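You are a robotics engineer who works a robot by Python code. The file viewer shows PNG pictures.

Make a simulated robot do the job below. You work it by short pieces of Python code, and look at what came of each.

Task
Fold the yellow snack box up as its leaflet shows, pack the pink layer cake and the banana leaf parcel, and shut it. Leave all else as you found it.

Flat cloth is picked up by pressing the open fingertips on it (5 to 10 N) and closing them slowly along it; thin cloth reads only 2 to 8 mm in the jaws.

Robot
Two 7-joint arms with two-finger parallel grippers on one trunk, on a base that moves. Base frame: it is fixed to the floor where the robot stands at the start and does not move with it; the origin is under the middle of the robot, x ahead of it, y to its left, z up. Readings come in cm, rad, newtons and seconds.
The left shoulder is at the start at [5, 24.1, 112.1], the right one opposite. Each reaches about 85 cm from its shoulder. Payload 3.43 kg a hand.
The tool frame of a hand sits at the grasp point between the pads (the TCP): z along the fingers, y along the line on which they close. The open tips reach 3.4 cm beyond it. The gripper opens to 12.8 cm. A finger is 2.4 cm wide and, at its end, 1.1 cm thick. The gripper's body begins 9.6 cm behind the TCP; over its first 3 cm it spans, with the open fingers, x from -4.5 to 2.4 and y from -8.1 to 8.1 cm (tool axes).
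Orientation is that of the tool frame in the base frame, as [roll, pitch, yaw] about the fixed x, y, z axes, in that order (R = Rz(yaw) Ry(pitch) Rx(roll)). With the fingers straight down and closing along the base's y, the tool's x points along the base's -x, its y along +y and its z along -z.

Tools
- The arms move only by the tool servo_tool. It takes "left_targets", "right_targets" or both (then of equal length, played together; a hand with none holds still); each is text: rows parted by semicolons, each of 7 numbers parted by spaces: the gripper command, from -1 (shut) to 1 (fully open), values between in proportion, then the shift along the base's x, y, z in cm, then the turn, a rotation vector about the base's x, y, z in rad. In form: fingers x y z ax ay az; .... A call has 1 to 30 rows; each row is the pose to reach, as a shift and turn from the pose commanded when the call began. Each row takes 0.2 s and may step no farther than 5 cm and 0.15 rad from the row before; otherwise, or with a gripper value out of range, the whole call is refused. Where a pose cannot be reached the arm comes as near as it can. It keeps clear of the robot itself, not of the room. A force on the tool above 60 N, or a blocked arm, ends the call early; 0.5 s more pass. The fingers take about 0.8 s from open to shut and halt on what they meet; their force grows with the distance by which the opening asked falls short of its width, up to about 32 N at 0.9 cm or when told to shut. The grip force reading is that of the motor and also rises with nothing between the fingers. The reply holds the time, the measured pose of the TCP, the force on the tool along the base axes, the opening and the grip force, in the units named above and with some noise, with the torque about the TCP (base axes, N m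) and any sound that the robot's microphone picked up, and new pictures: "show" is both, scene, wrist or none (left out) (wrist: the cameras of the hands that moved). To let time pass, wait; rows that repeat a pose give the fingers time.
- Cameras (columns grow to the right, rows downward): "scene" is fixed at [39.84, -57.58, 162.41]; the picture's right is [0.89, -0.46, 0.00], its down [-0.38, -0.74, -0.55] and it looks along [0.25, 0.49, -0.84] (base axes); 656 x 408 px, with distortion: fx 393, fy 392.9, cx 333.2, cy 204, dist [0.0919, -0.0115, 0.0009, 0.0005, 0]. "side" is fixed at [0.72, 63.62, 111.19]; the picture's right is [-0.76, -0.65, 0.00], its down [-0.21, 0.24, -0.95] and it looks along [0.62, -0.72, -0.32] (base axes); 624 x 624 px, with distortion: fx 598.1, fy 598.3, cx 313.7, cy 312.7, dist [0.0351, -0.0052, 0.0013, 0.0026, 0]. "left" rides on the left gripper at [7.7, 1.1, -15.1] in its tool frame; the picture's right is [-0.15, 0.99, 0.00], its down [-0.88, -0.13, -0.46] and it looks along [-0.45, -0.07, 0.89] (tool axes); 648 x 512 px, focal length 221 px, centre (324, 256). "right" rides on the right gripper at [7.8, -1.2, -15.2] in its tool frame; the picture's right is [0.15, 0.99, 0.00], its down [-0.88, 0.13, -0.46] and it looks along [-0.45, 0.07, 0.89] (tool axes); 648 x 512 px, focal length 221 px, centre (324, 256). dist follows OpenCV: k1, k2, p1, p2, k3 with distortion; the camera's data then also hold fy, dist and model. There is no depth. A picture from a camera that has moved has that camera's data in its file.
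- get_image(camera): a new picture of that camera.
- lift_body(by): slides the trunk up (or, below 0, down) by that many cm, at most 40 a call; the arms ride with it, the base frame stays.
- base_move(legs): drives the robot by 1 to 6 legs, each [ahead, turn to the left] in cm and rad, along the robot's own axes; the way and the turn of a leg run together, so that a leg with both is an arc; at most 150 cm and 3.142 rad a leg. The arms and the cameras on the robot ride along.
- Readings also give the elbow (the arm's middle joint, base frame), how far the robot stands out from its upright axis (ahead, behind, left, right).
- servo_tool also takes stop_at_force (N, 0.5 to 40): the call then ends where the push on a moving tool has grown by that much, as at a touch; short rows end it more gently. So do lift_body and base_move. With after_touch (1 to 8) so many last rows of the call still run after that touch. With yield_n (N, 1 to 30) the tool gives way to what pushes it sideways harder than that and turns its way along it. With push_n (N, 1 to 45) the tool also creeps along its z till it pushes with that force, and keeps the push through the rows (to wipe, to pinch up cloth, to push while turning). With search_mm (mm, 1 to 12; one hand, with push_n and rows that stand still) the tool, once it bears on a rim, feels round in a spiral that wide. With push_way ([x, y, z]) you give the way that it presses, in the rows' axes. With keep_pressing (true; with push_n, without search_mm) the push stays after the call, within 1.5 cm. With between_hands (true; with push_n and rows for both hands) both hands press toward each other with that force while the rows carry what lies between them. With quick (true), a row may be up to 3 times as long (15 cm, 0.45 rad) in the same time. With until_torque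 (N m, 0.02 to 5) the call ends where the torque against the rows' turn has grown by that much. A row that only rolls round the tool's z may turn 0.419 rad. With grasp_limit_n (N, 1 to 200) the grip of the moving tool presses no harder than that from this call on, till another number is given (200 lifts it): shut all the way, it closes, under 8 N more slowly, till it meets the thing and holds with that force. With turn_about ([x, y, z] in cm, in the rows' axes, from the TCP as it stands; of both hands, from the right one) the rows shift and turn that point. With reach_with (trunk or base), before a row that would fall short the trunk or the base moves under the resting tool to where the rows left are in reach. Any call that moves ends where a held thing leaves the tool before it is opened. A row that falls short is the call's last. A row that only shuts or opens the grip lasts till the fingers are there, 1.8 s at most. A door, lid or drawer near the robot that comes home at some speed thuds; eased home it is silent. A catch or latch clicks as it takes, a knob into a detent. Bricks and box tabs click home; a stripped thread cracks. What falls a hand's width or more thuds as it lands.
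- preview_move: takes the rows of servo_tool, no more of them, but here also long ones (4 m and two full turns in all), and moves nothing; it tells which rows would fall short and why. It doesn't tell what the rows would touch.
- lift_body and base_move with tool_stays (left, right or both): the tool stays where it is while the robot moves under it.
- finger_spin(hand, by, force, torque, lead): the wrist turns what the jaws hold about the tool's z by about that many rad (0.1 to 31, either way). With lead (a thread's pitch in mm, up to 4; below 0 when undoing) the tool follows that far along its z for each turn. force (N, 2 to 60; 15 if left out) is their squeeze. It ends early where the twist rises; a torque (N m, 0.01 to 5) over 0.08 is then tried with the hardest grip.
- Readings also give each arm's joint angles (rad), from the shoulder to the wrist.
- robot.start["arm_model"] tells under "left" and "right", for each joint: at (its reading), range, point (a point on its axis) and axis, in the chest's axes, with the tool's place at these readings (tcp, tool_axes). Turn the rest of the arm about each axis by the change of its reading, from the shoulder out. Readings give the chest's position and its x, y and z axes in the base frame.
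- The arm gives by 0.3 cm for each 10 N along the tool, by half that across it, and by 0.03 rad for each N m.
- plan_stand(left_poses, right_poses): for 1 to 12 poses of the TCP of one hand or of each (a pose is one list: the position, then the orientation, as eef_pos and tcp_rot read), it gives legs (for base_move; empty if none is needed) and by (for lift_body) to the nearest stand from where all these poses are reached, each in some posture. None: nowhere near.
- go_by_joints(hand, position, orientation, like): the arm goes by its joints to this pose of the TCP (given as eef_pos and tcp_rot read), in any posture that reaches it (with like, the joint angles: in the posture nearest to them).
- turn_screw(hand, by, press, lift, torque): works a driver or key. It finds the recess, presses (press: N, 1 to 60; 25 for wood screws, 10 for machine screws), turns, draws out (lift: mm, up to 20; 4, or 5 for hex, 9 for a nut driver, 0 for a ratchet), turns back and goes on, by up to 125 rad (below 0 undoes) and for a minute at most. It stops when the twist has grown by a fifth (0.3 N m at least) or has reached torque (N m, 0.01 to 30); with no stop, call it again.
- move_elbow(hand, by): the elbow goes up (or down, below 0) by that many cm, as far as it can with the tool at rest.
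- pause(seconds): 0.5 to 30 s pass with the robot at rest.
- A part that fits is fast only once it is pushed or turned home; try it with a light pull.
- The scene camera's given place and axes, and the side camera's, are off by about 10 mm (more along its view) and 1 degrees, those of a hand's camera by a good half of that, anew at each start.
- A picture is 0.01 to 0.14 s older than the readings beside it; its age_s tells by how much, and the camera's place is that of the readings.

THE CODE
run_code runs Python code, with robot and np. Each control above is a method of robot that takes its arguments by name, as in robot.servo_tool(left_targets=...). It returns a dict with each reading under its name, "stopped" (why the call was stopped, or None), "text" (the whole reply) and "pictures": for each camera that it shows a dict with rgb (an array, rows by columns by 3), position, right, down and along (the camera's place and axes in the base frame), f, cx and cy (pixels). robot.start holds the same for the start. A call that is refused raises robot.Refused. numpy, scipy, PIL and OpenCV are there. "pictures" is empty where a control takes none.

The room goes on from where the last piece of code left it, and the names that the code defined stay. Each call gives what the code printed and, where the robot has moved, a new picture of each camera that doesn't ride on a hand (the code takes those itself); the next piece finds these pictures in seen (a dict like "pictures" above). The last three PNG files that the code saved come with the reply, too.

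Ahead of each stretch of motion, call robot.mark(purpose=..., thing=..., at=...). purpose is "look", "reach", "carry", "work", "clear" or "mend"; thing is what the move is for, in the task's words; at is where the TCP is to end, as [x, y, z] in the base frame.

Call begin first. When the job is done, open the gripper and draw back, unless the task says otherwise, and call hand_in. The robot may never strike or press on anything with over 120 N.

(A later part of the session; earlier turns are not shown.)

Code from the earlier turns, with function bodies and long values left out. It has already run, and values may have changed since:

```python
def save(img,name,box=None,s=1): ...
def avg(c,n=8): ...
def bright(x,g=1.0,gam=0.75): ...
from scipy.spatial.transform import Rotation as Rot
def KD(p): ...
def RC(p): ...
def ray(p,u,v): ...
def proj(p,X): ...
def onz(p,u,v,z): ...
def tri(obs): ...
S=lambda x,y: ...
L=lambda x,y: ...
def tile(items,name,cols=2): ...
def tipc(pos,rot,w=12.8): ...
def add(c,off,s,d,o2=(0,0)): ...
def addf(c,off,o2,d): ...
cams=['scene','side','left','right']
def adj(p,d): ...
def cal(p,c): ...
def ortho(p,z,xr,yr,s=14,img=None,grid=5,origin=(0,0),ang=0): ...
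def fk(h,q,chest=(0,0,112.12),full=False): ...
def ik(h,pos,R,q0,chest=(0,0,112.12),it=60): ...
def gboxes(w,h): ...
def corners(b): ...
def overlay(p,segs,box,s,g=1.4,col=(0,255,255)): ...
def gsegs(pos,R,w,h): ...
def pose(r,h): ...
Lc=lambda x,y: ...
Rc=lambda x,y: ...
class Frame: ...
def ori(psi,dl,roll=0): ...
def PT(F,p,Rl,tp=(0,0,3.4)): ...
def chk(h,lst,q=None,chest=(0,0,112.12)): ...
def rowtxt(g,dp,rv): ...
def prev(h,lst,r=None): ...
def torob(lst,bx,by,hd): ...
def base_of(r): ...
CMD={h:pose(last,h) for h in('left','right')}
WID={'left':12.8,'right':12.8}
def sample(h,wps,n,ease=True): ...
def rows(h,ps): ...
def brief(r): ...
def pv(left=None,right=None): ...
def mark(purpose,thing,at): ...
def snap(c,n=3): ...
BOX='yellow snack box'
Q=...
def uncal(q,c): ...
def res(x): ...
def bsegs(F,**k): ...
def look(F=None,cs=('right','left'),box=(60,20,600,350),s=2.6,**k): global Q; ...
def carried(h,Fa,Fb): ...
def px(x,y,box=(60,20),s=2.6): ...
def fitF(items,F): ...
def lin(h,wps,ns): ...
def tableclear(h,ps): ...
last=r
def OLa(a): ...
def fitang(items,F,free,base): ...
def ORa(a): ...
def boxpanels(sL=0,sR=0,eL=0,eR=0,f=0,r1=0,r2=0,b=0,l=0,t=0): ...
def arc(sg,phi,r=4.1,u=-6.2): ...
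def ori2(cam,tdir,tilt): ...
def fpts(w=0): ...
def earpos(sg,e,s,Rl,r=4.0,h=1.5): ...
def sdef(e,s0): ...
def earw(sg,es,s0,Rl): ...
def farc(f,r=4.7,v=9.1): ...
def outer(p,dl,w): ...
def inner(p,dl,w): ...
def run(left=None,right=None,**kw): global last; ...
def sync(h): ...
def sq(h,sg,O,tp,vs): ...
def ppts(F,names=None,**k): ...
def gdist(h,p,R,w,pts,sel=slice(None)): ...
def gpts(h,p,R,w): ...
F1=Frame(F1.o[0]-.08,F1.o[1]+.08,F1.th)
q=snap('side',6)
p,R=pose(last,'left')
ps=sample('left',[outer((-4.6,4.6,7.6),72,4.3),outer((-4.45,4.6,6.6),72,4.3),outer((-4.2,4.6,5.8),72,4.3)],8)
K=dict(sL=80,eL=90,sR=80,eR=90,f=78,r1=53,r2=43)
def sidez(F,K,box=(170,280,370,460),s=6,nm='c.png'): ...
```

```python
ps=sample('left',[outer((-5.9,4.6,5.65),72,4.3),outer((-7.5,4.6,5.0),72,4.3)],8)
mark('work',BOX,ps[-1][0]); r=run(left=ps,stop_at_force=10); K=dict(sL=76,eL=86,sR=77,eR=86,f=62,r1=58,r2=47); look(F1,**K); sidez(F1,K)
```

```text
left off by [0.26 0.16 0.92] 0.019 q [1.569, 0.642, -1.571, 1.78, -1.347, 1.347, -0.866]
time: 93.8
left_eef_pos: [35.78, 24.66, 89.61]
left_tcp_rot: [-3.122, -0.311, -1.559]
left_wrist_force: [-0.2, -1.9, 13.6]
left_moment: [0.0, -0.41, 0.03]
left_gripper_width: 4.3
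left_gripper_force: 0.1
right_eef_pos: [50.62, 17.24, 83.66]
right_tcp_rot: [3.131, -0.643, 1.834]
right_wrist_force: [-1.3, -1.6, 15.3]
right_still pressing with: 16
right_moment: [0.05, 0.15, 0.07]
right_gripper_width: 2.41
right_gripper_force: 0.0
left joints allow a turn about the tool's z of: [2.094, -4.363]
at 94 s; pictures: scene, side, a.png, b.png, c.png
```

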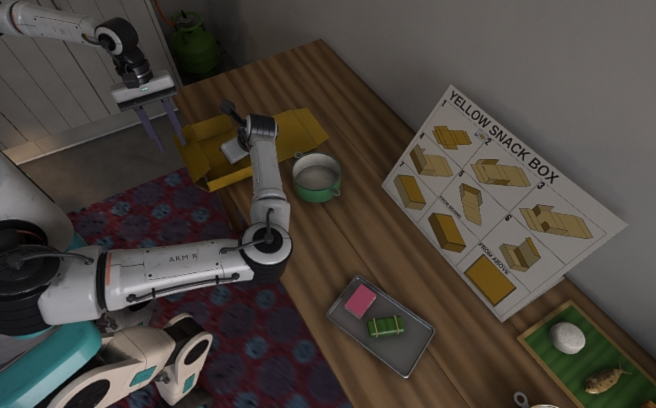

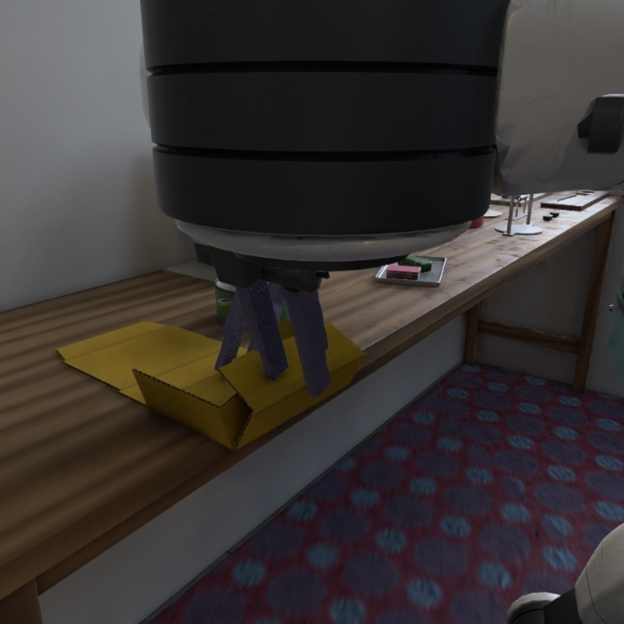

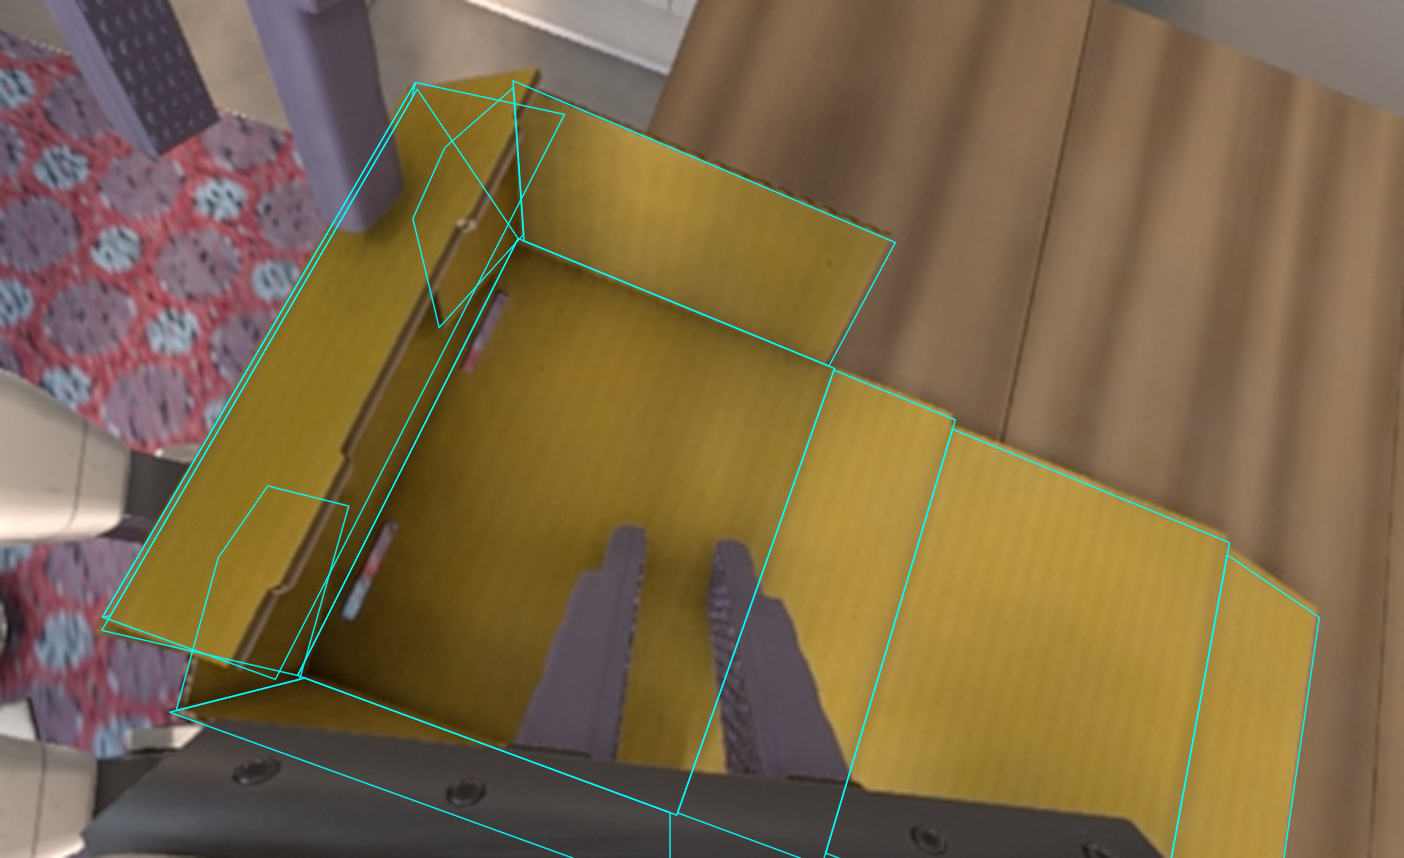

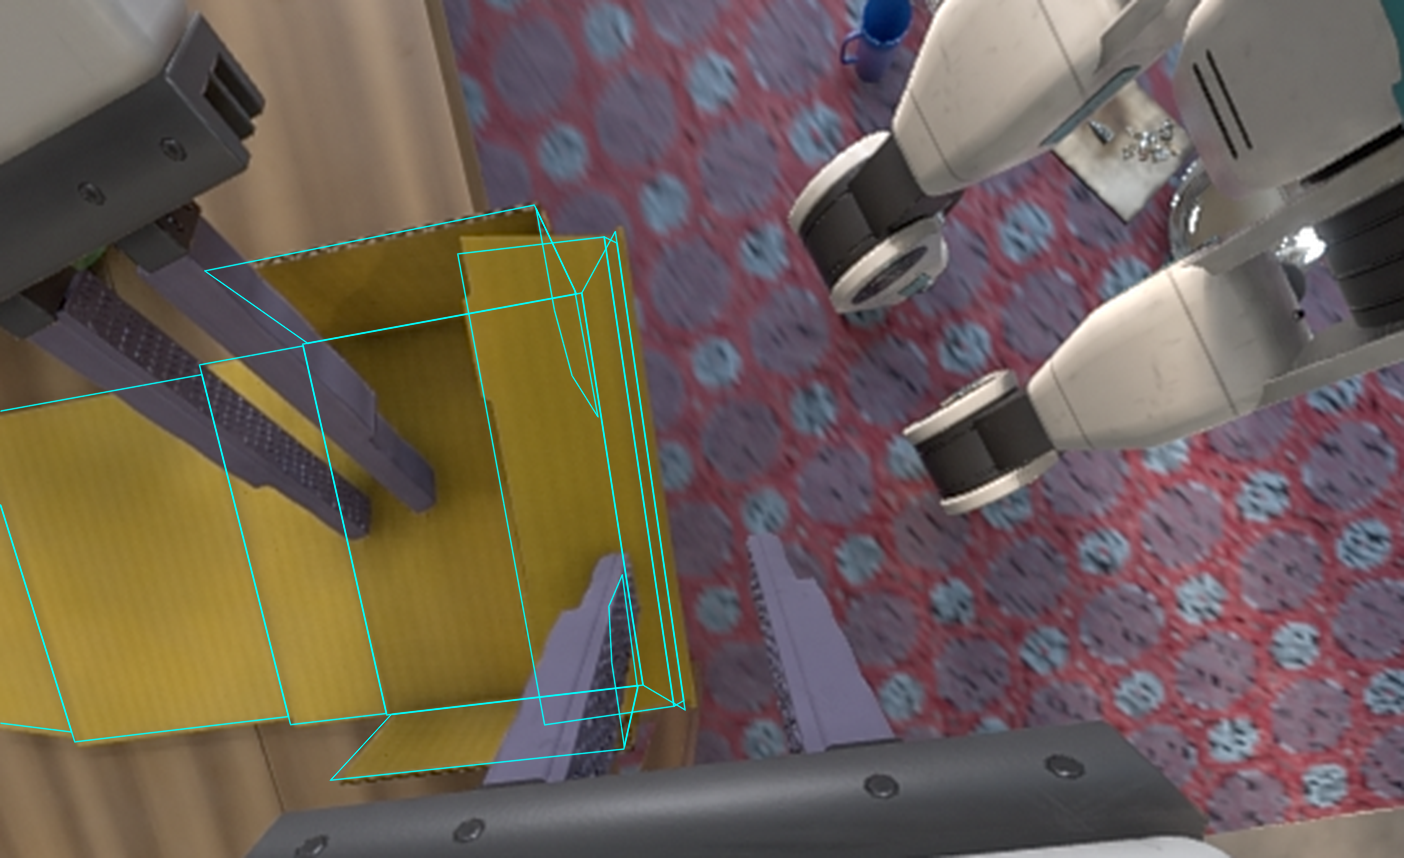

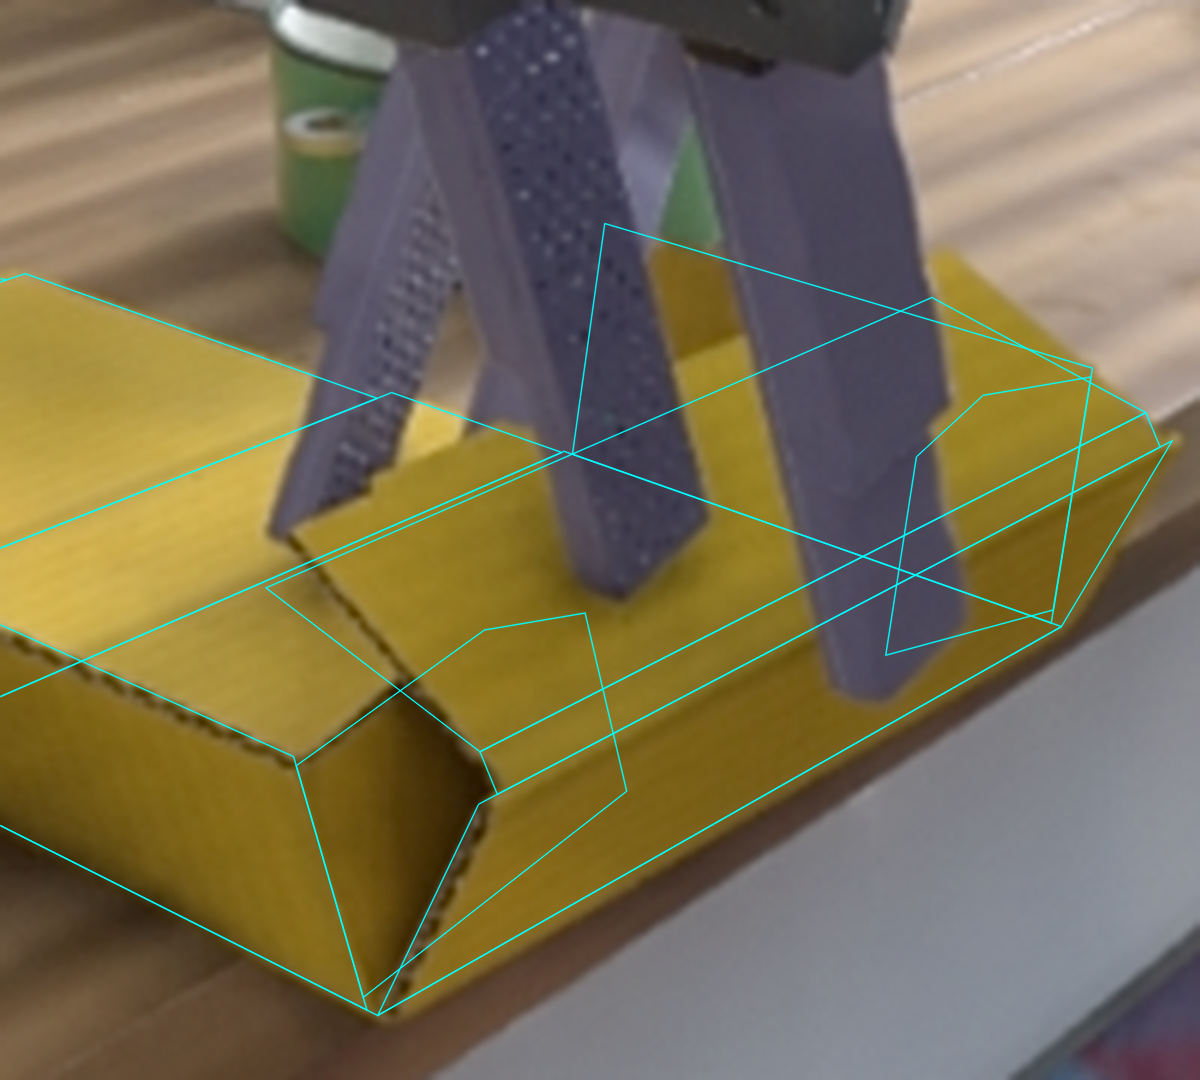

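```python
ps=sample('left',[outer((-7.9,4.6,6.4),72,4.6),outer((-8.6,4.6,7.3),72,5),outer((-8.4,4.6,9.2),72,5.5)],7)
mark('reach',BOX,ps[-1][0]); r=run(left=ps); K=dict(sL=74,eL=86,sR=75,eR=86,f=60,r1=40,r2=15); look(F1,**K); sidez(F1,K,box=(190,280,390,460))
```

```text
left off by [0.02 0.19 0.11] 0.003 q [1.623, 0.672, -1.529, 1.831, -1.283, 1.419, -0.826]
time: 96.3
left_eef_pos: [34.04, 24.66, 93.0]
left_tcp_rot: [3.139, -0.313, -1.551]
left_wrist_force: [-1.1, 1.0, 1.7]
left_moment: [0.02, -0.02, 0.0]
left_gripper_width: 5.38
left_gripper_force: 0.0
right_eef_pos: [50.63, 17.25, 83.66]
right_tcp_rot: [3.133, -0.643, 1.833]
right_wrist_force: [-0.6, -2.6, 16.0]
right_still pressing with: 16
right_moment: [0.08, 0.1, 0.04]
right_gripper_width: 2.41
right_gripper_force: 0.1
left joints allow a turn about the tool's z of: [2.094, -4.363]
at 96 s; pictures: scene, side, a.png, b.png, c.png
```

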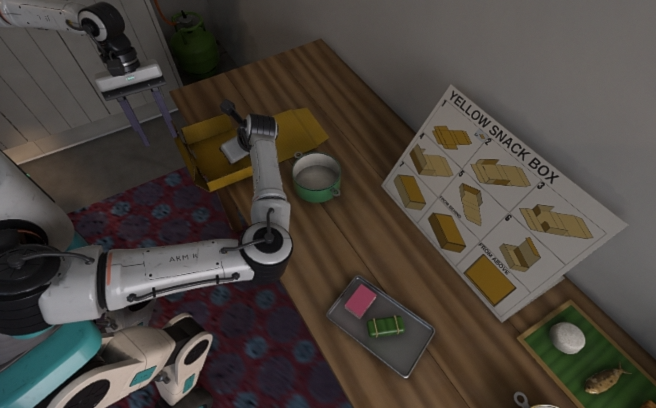

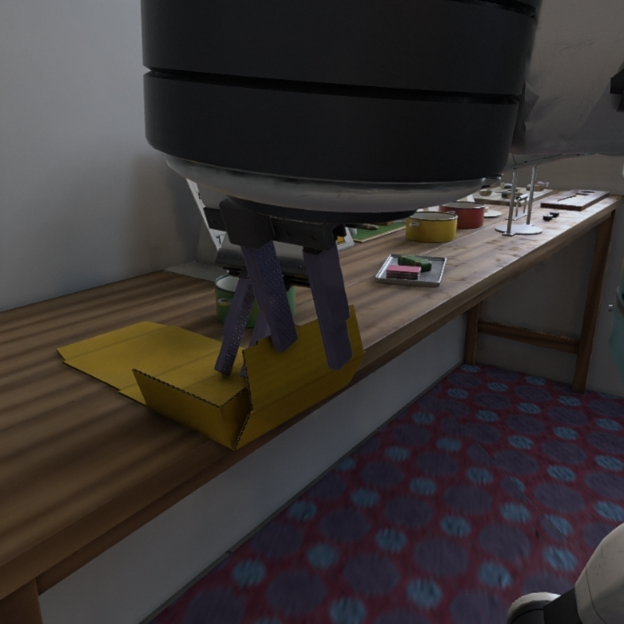

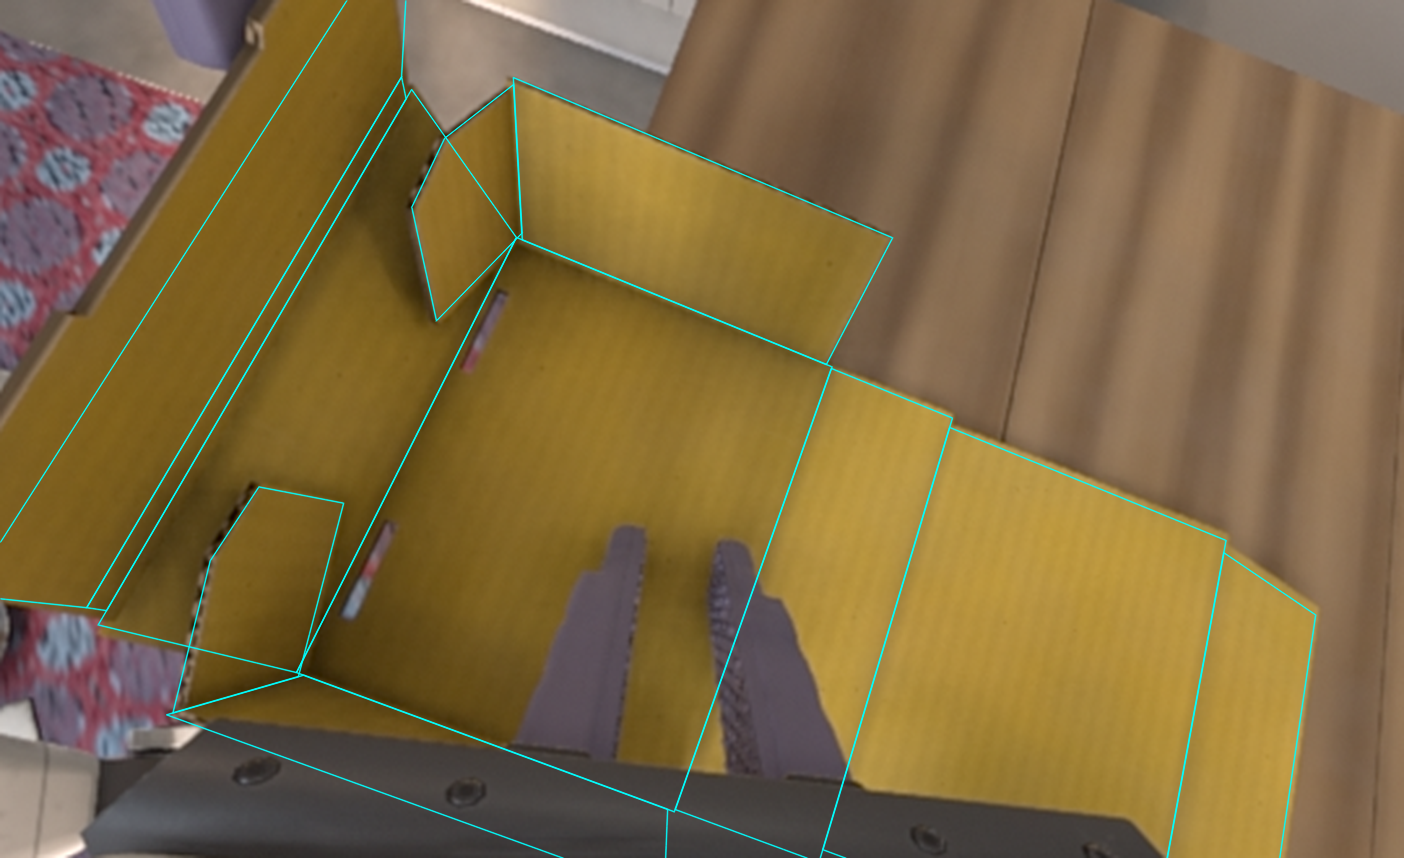

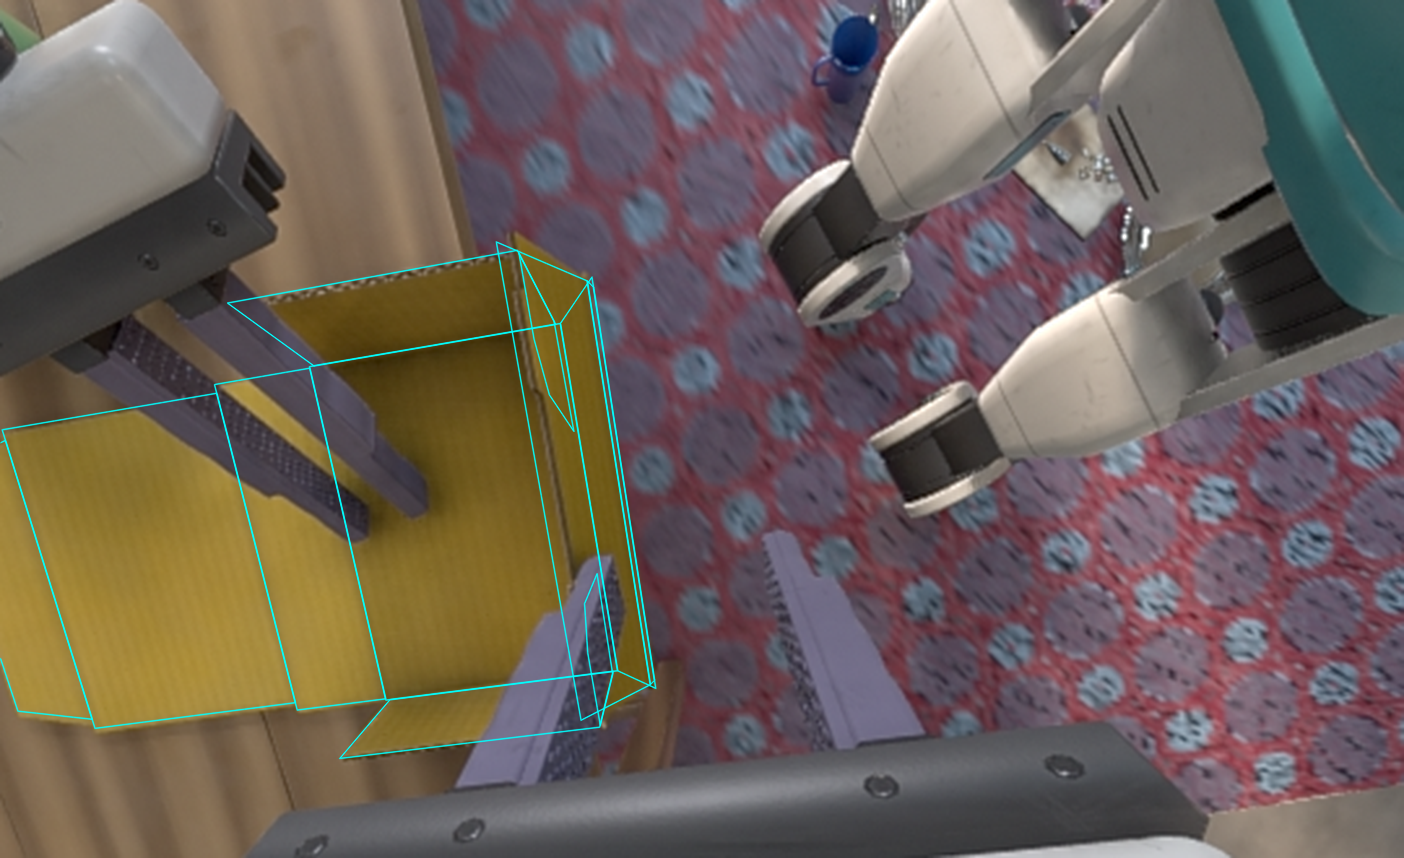

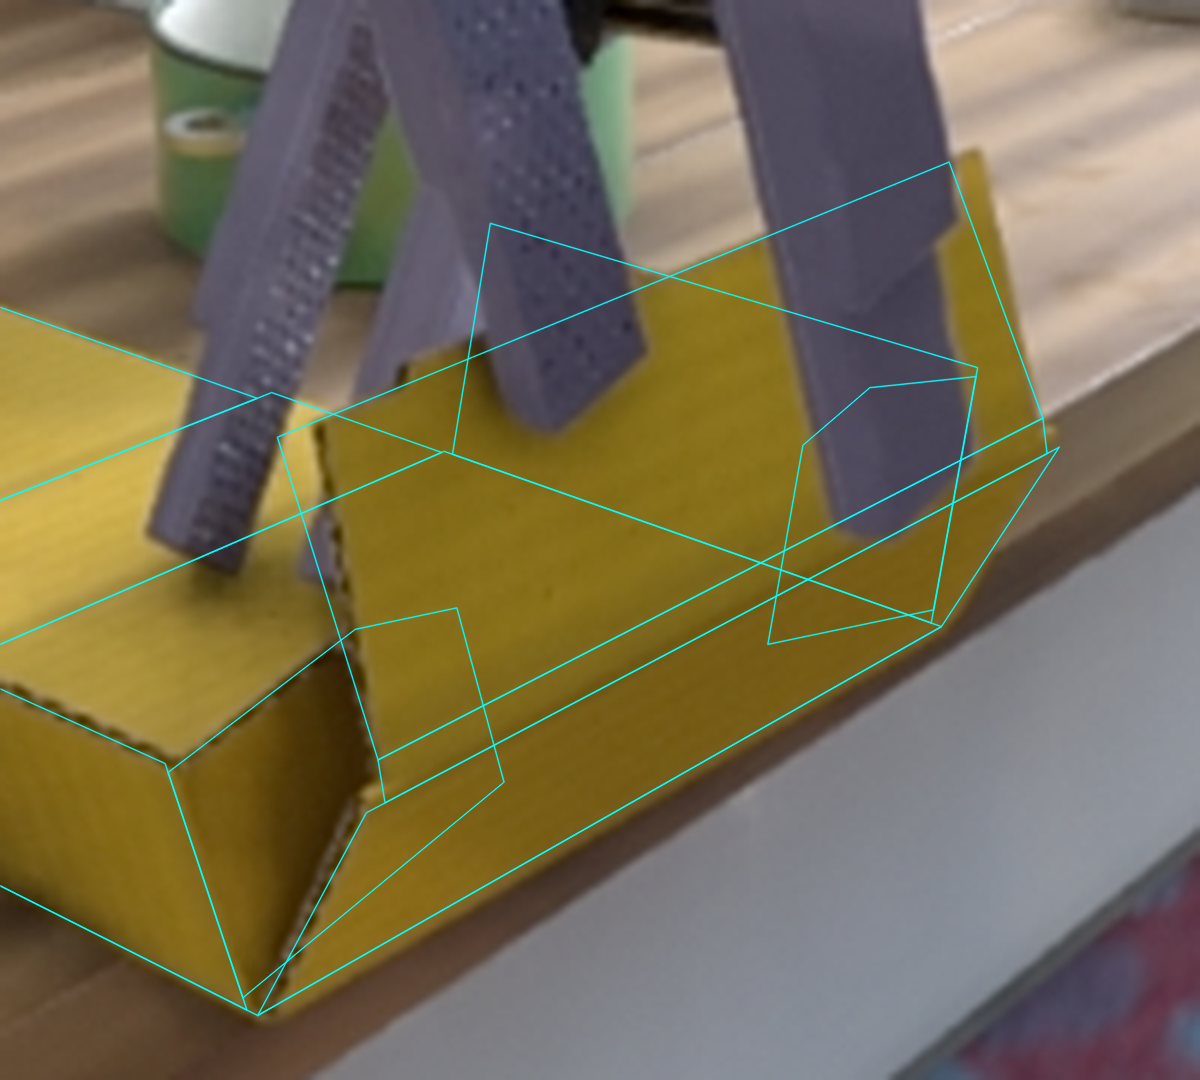

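```python
ps=sample('left',[outer(p,72,5.4) for p in[(-7.7,4.6,10.0),(-5.3,4.6,9.35),(-3.8,4.6,7.8),(-3.3,4.6,5.95),(-3.1,4.6,4.85)]],14)
mark('work',BOX,ps[-1][0]); r=run(left=ps,stop_at_force=14); K=dict(sL=85,eL=88,sR=85,eR=88,f=72,r1=76,r2=35); look(F1,**K); sidez(F1,K)
```

```text
left off by [0.54 0.44 1.13] 0.035 q [1.587, 0.548, -1.58, 1.613, -1.328, 1.354, -0.937]
time: 100.7
left_eef_pos: [39.91, 25.01, 89.67]
left_tcp_rot: [-3.105, -0.31, -1.562]
left_wrist_force: [1.1, 0.2, 3.2]
left_moment: [0.02, -0.16, 0.0]
left_gripper_width: 5.37
left_gripper_force: 0.5
right_eef_pos: [50.63, 17.26, 83.66]
right_tcp_rot: [3.133, -0.643, 1.834]
right_wrist_force: [-1.3, -2.0, 15.2]
right_still pressing with: 16
right_moment: [0.09, 0.17, 0.01]
right_gripper_width: 2.41
right_gripper_force: 0.3
left joints allow a turn about the tool's z of: [2.094, -4.363]
stopped in row 14 (left hand): the force on the tool changed by as much as was asked; the commanded pose now lies on the row's line, as far along as the tool got
at 101 s; pictures: scene, side, a.png, b.png, c.png
```

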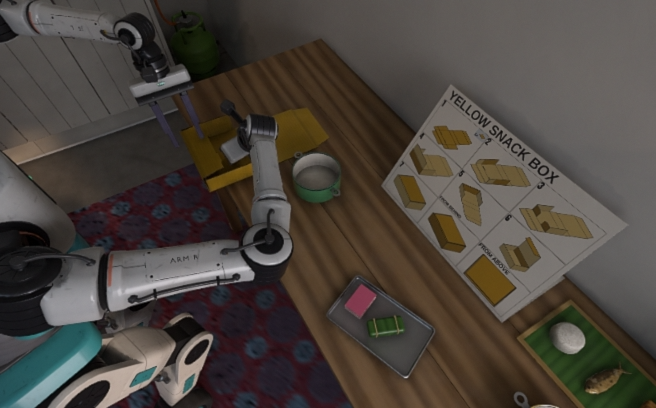

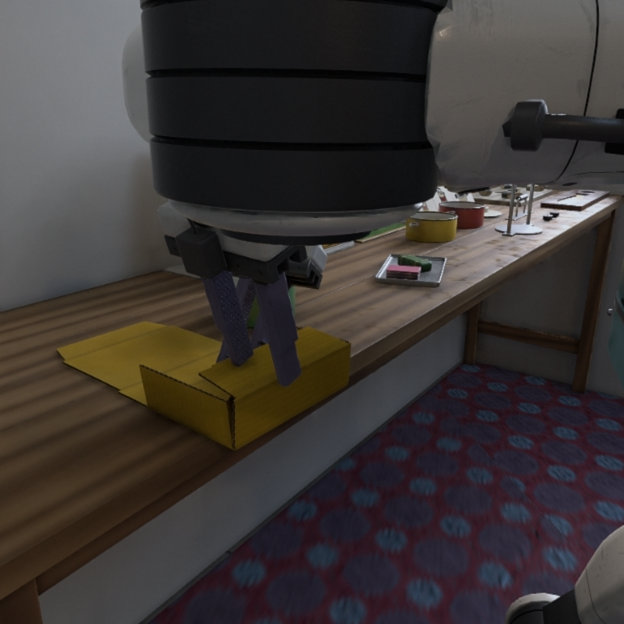

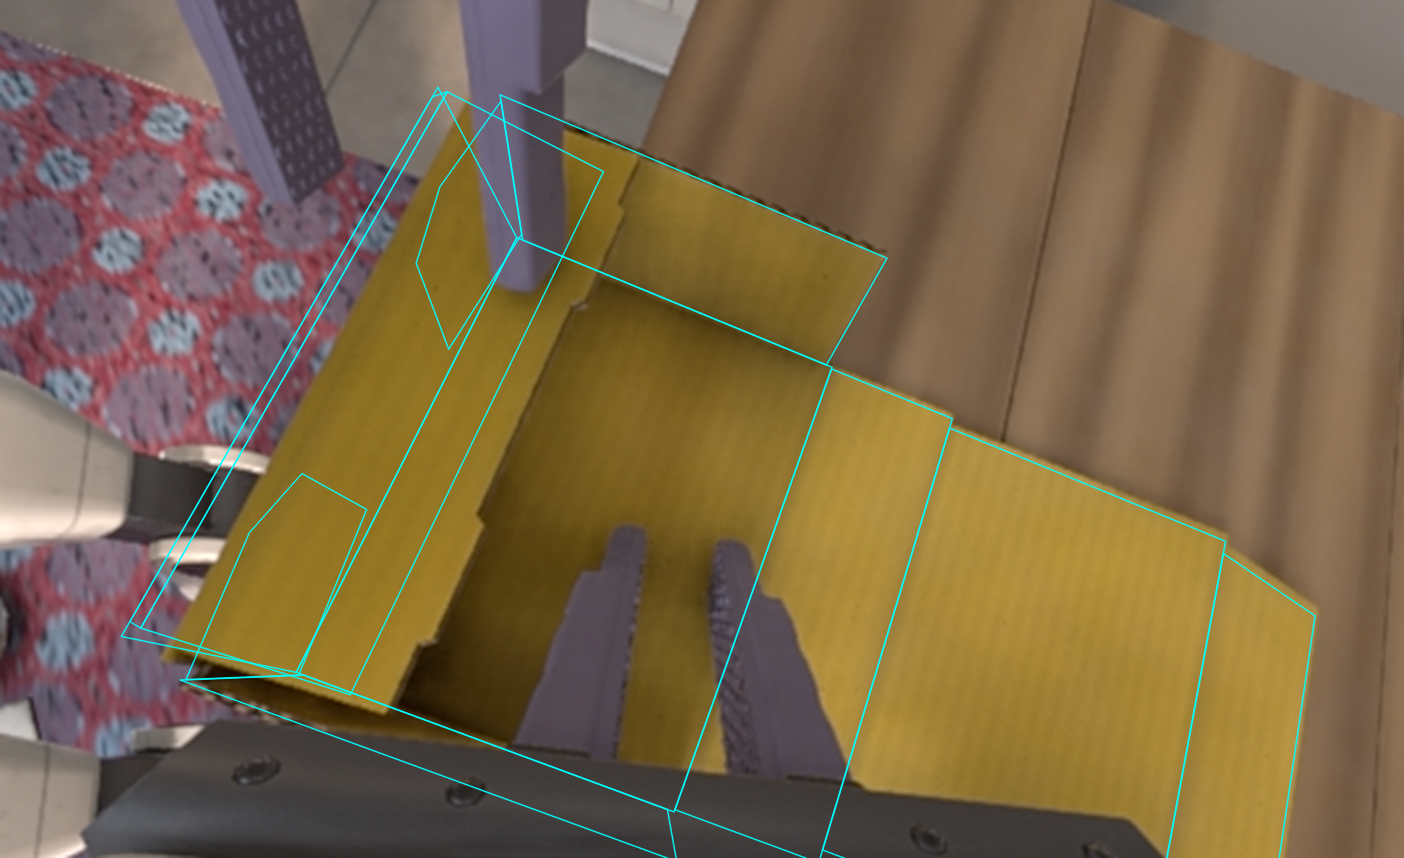

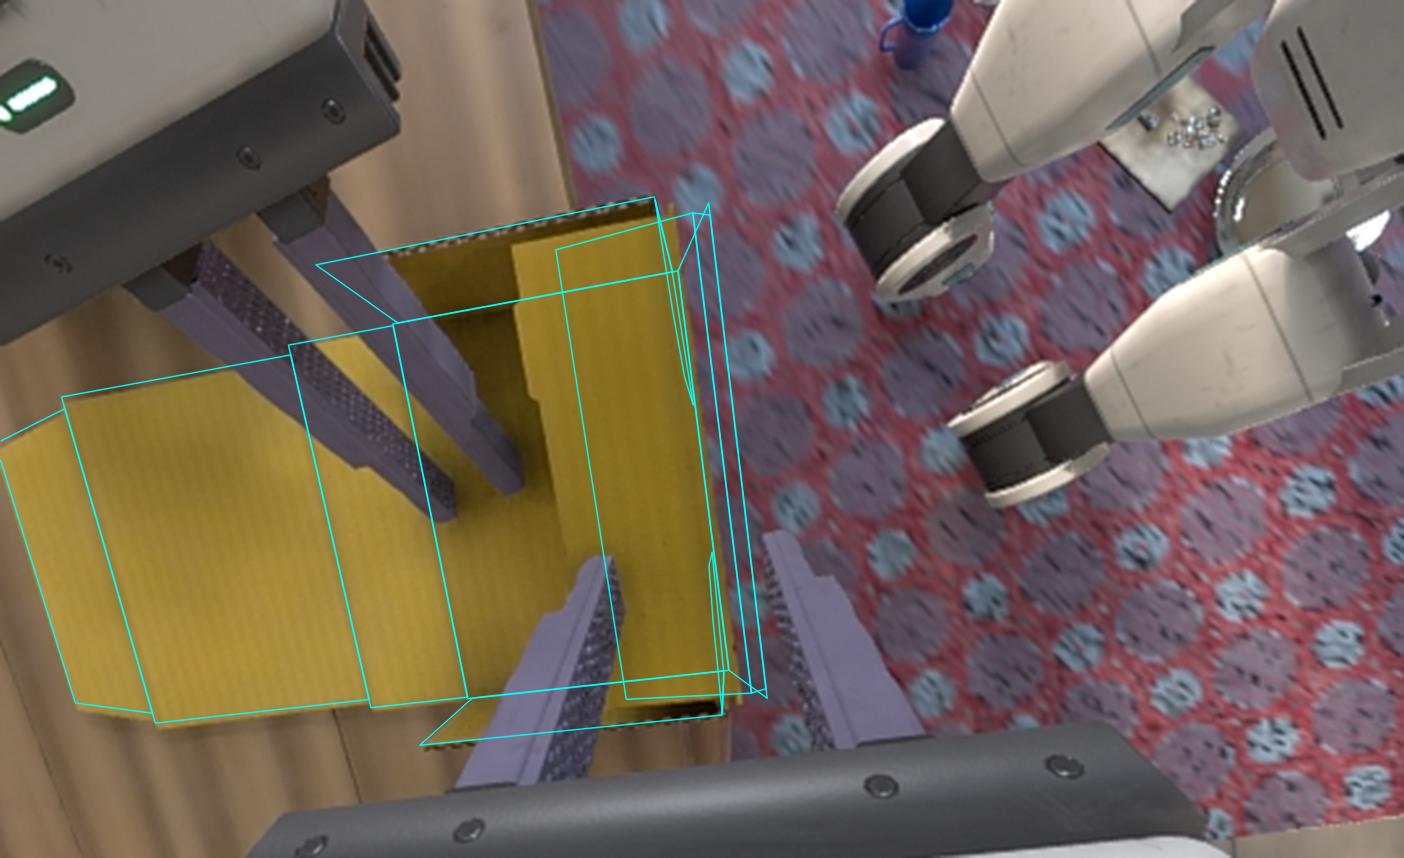

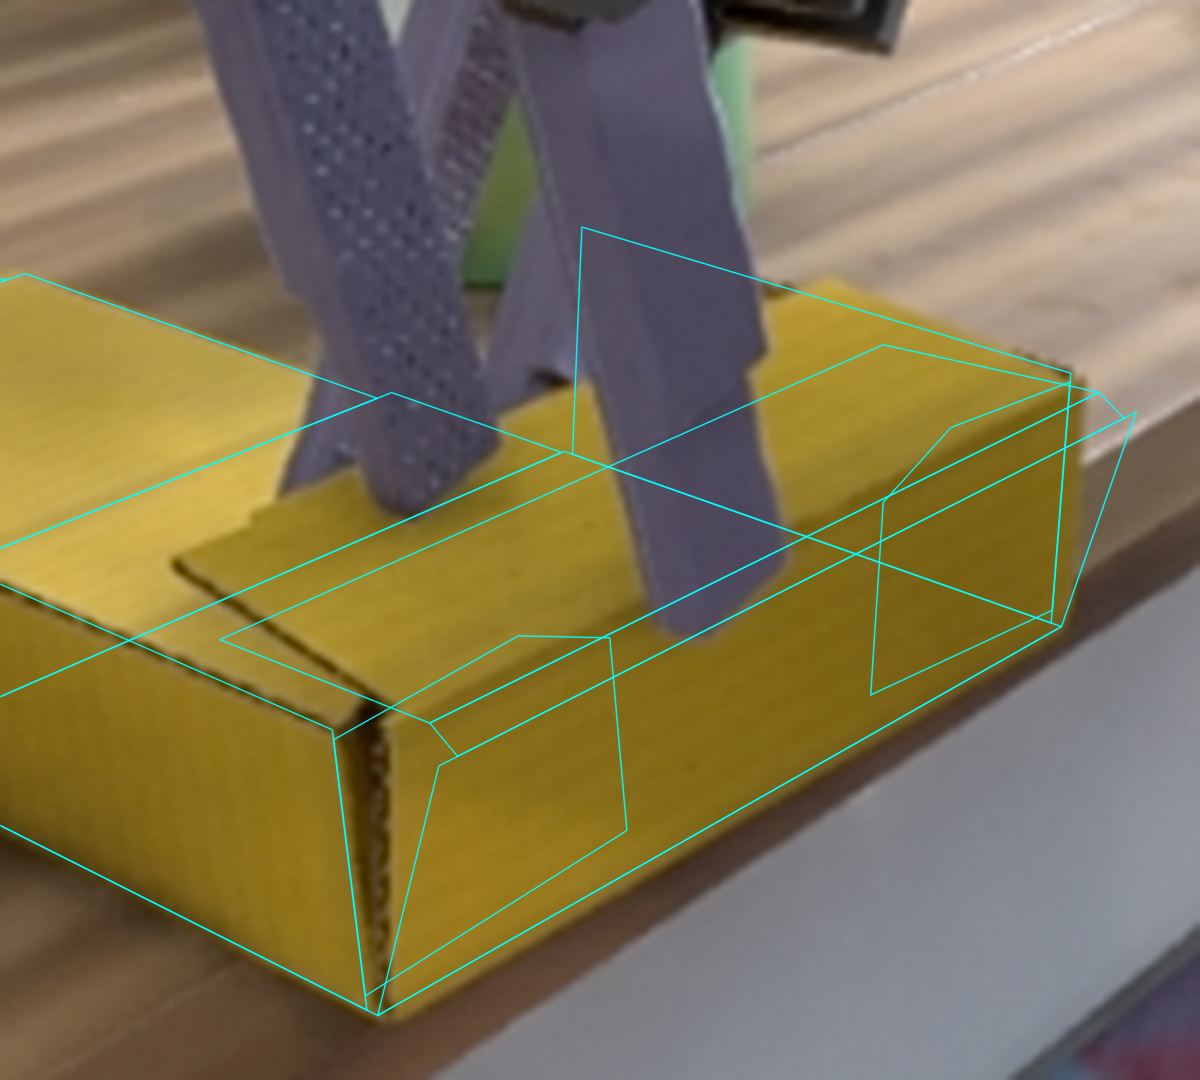

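```python
Q={c:snap(c,8) for c in cams}
fitang([('right',(388,713),'inner',3),('right',(640,157),'inner',2),('left',(513,246),'inner',3),('right',(163,659),'front',3),('left',(672,205),'front',3),('left',(738,704),'front',2)],F1,['f','r1','r2'],dict(f=85,r1=60,r2=25))
tile([(bright(Q['side']['rgb'],2),(205,375,265,435),11),(bright(Q['right']['rgb'],1.6),(110,245,190,325),8),(bright(Q['left']['rgb'],1.6),(270,75,330,135),11),(bright(Q['left']['rgb'],1.6),(300,260,360,320),11)],'a.png')
p,R=pose(last,'left'); print(F1.l(p+R@[-1.15,-(5.37/2+1.1),3.4]),F1.l(p+R@[-1.15,5.37/2,3.4]))
```

```text
{'f': np.float64(86.2), 'r1': np.float64(65.8), 'r2': np.float64(22.9)} res [-1.5 -0.   1.3  1.2 -0.2 -0.5  0.2 -2.   0.2  0.5 -0.9 -0.2]
[-2.444  5.06   6.115] [-8.91   5.041  5.89 ]
at 101 s; pictures: a.png
```

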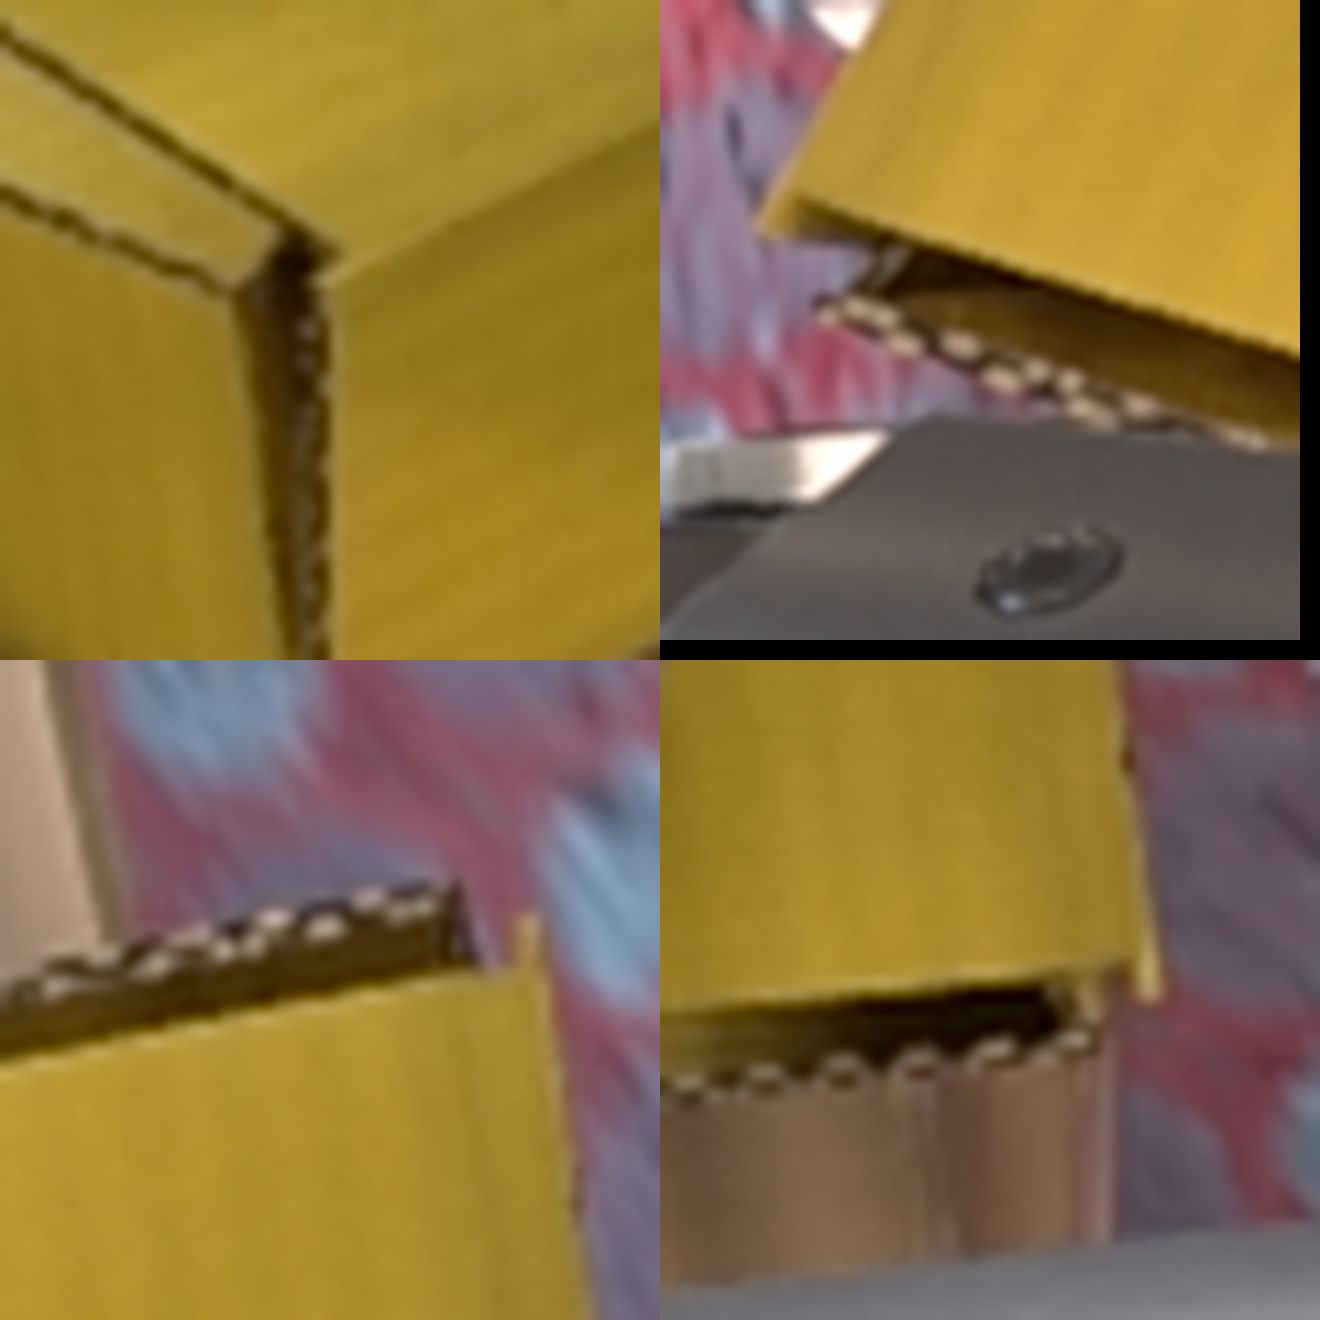

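```python
p,R=pose(last,'left'); CMD['left']=(p-[0.05,0,.2],Rot.from_rotvec([0,.007,0]).as_matrix()@R); WID['left']=5.4
ps=sample('left',[inner((-3.35,5,5.0),72,4.6),inner((-3.35,5,4.1),72,3.8),inner((-3.7,5,3.2),72,3.3)],9)
mark('work',BOX,ps[-1][0]); r=run(left=ps,stop_at_force=22); K=dict(sL=87,eL=90,sR=87,eR=90,f=90,r1=78,r2=45); look(F1,**K); sidez(F1,K)
def tips(h='left'):
    p,R=pose(last,h); w=last[h+'_gripper_width']; print('far',F1.l(p+R@[-1.15,-w/2,3.4]),'near',F1.l(p+R@[-1.15,w/2,3.4]))
tips()
```

```text
left off by [0.26 0.01 1.94] 0.001 q [1.567, 0.494, -1.58, 1.51, -1.311, 1.382, -0.986]
time: 102.9
left_eef_pos: [41.17, 25.0, 88.83]
left_tcp_rot: [3.141, -0.314, -1.554]
left_wrist_force: [-6.2, 2.2, 4.8]
left_moment: [0.07, 0.0, -0.03]
left_gripper_width: 3.62
left_gripper_force: 9.1
right_eef_pos: [50.62, 17.2, 83.67]
right_tcp_rot: [3.131, -0.643, 1.834]
right_wrist_force: [0.3, -3.0, 16.2]
right_still pressing with: 16
right_moment: [0.06, 0.15, -0.01]
right_gripper_width: 2.41
right_gripper_force: 0.3
left joints allow a turn about the tool's z of: [1.92, -4.363]
stopped in row 9 (left hand): the force on the tool changed by as much as was asked; the commanded pose now lies on the row's line, as far along as the tool got
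far [-3.284  5.002  5.14 ] near [-6.904  5.004  5.142]
at 103 s; pictures: scene, side, a.png, b.png, c.png
```

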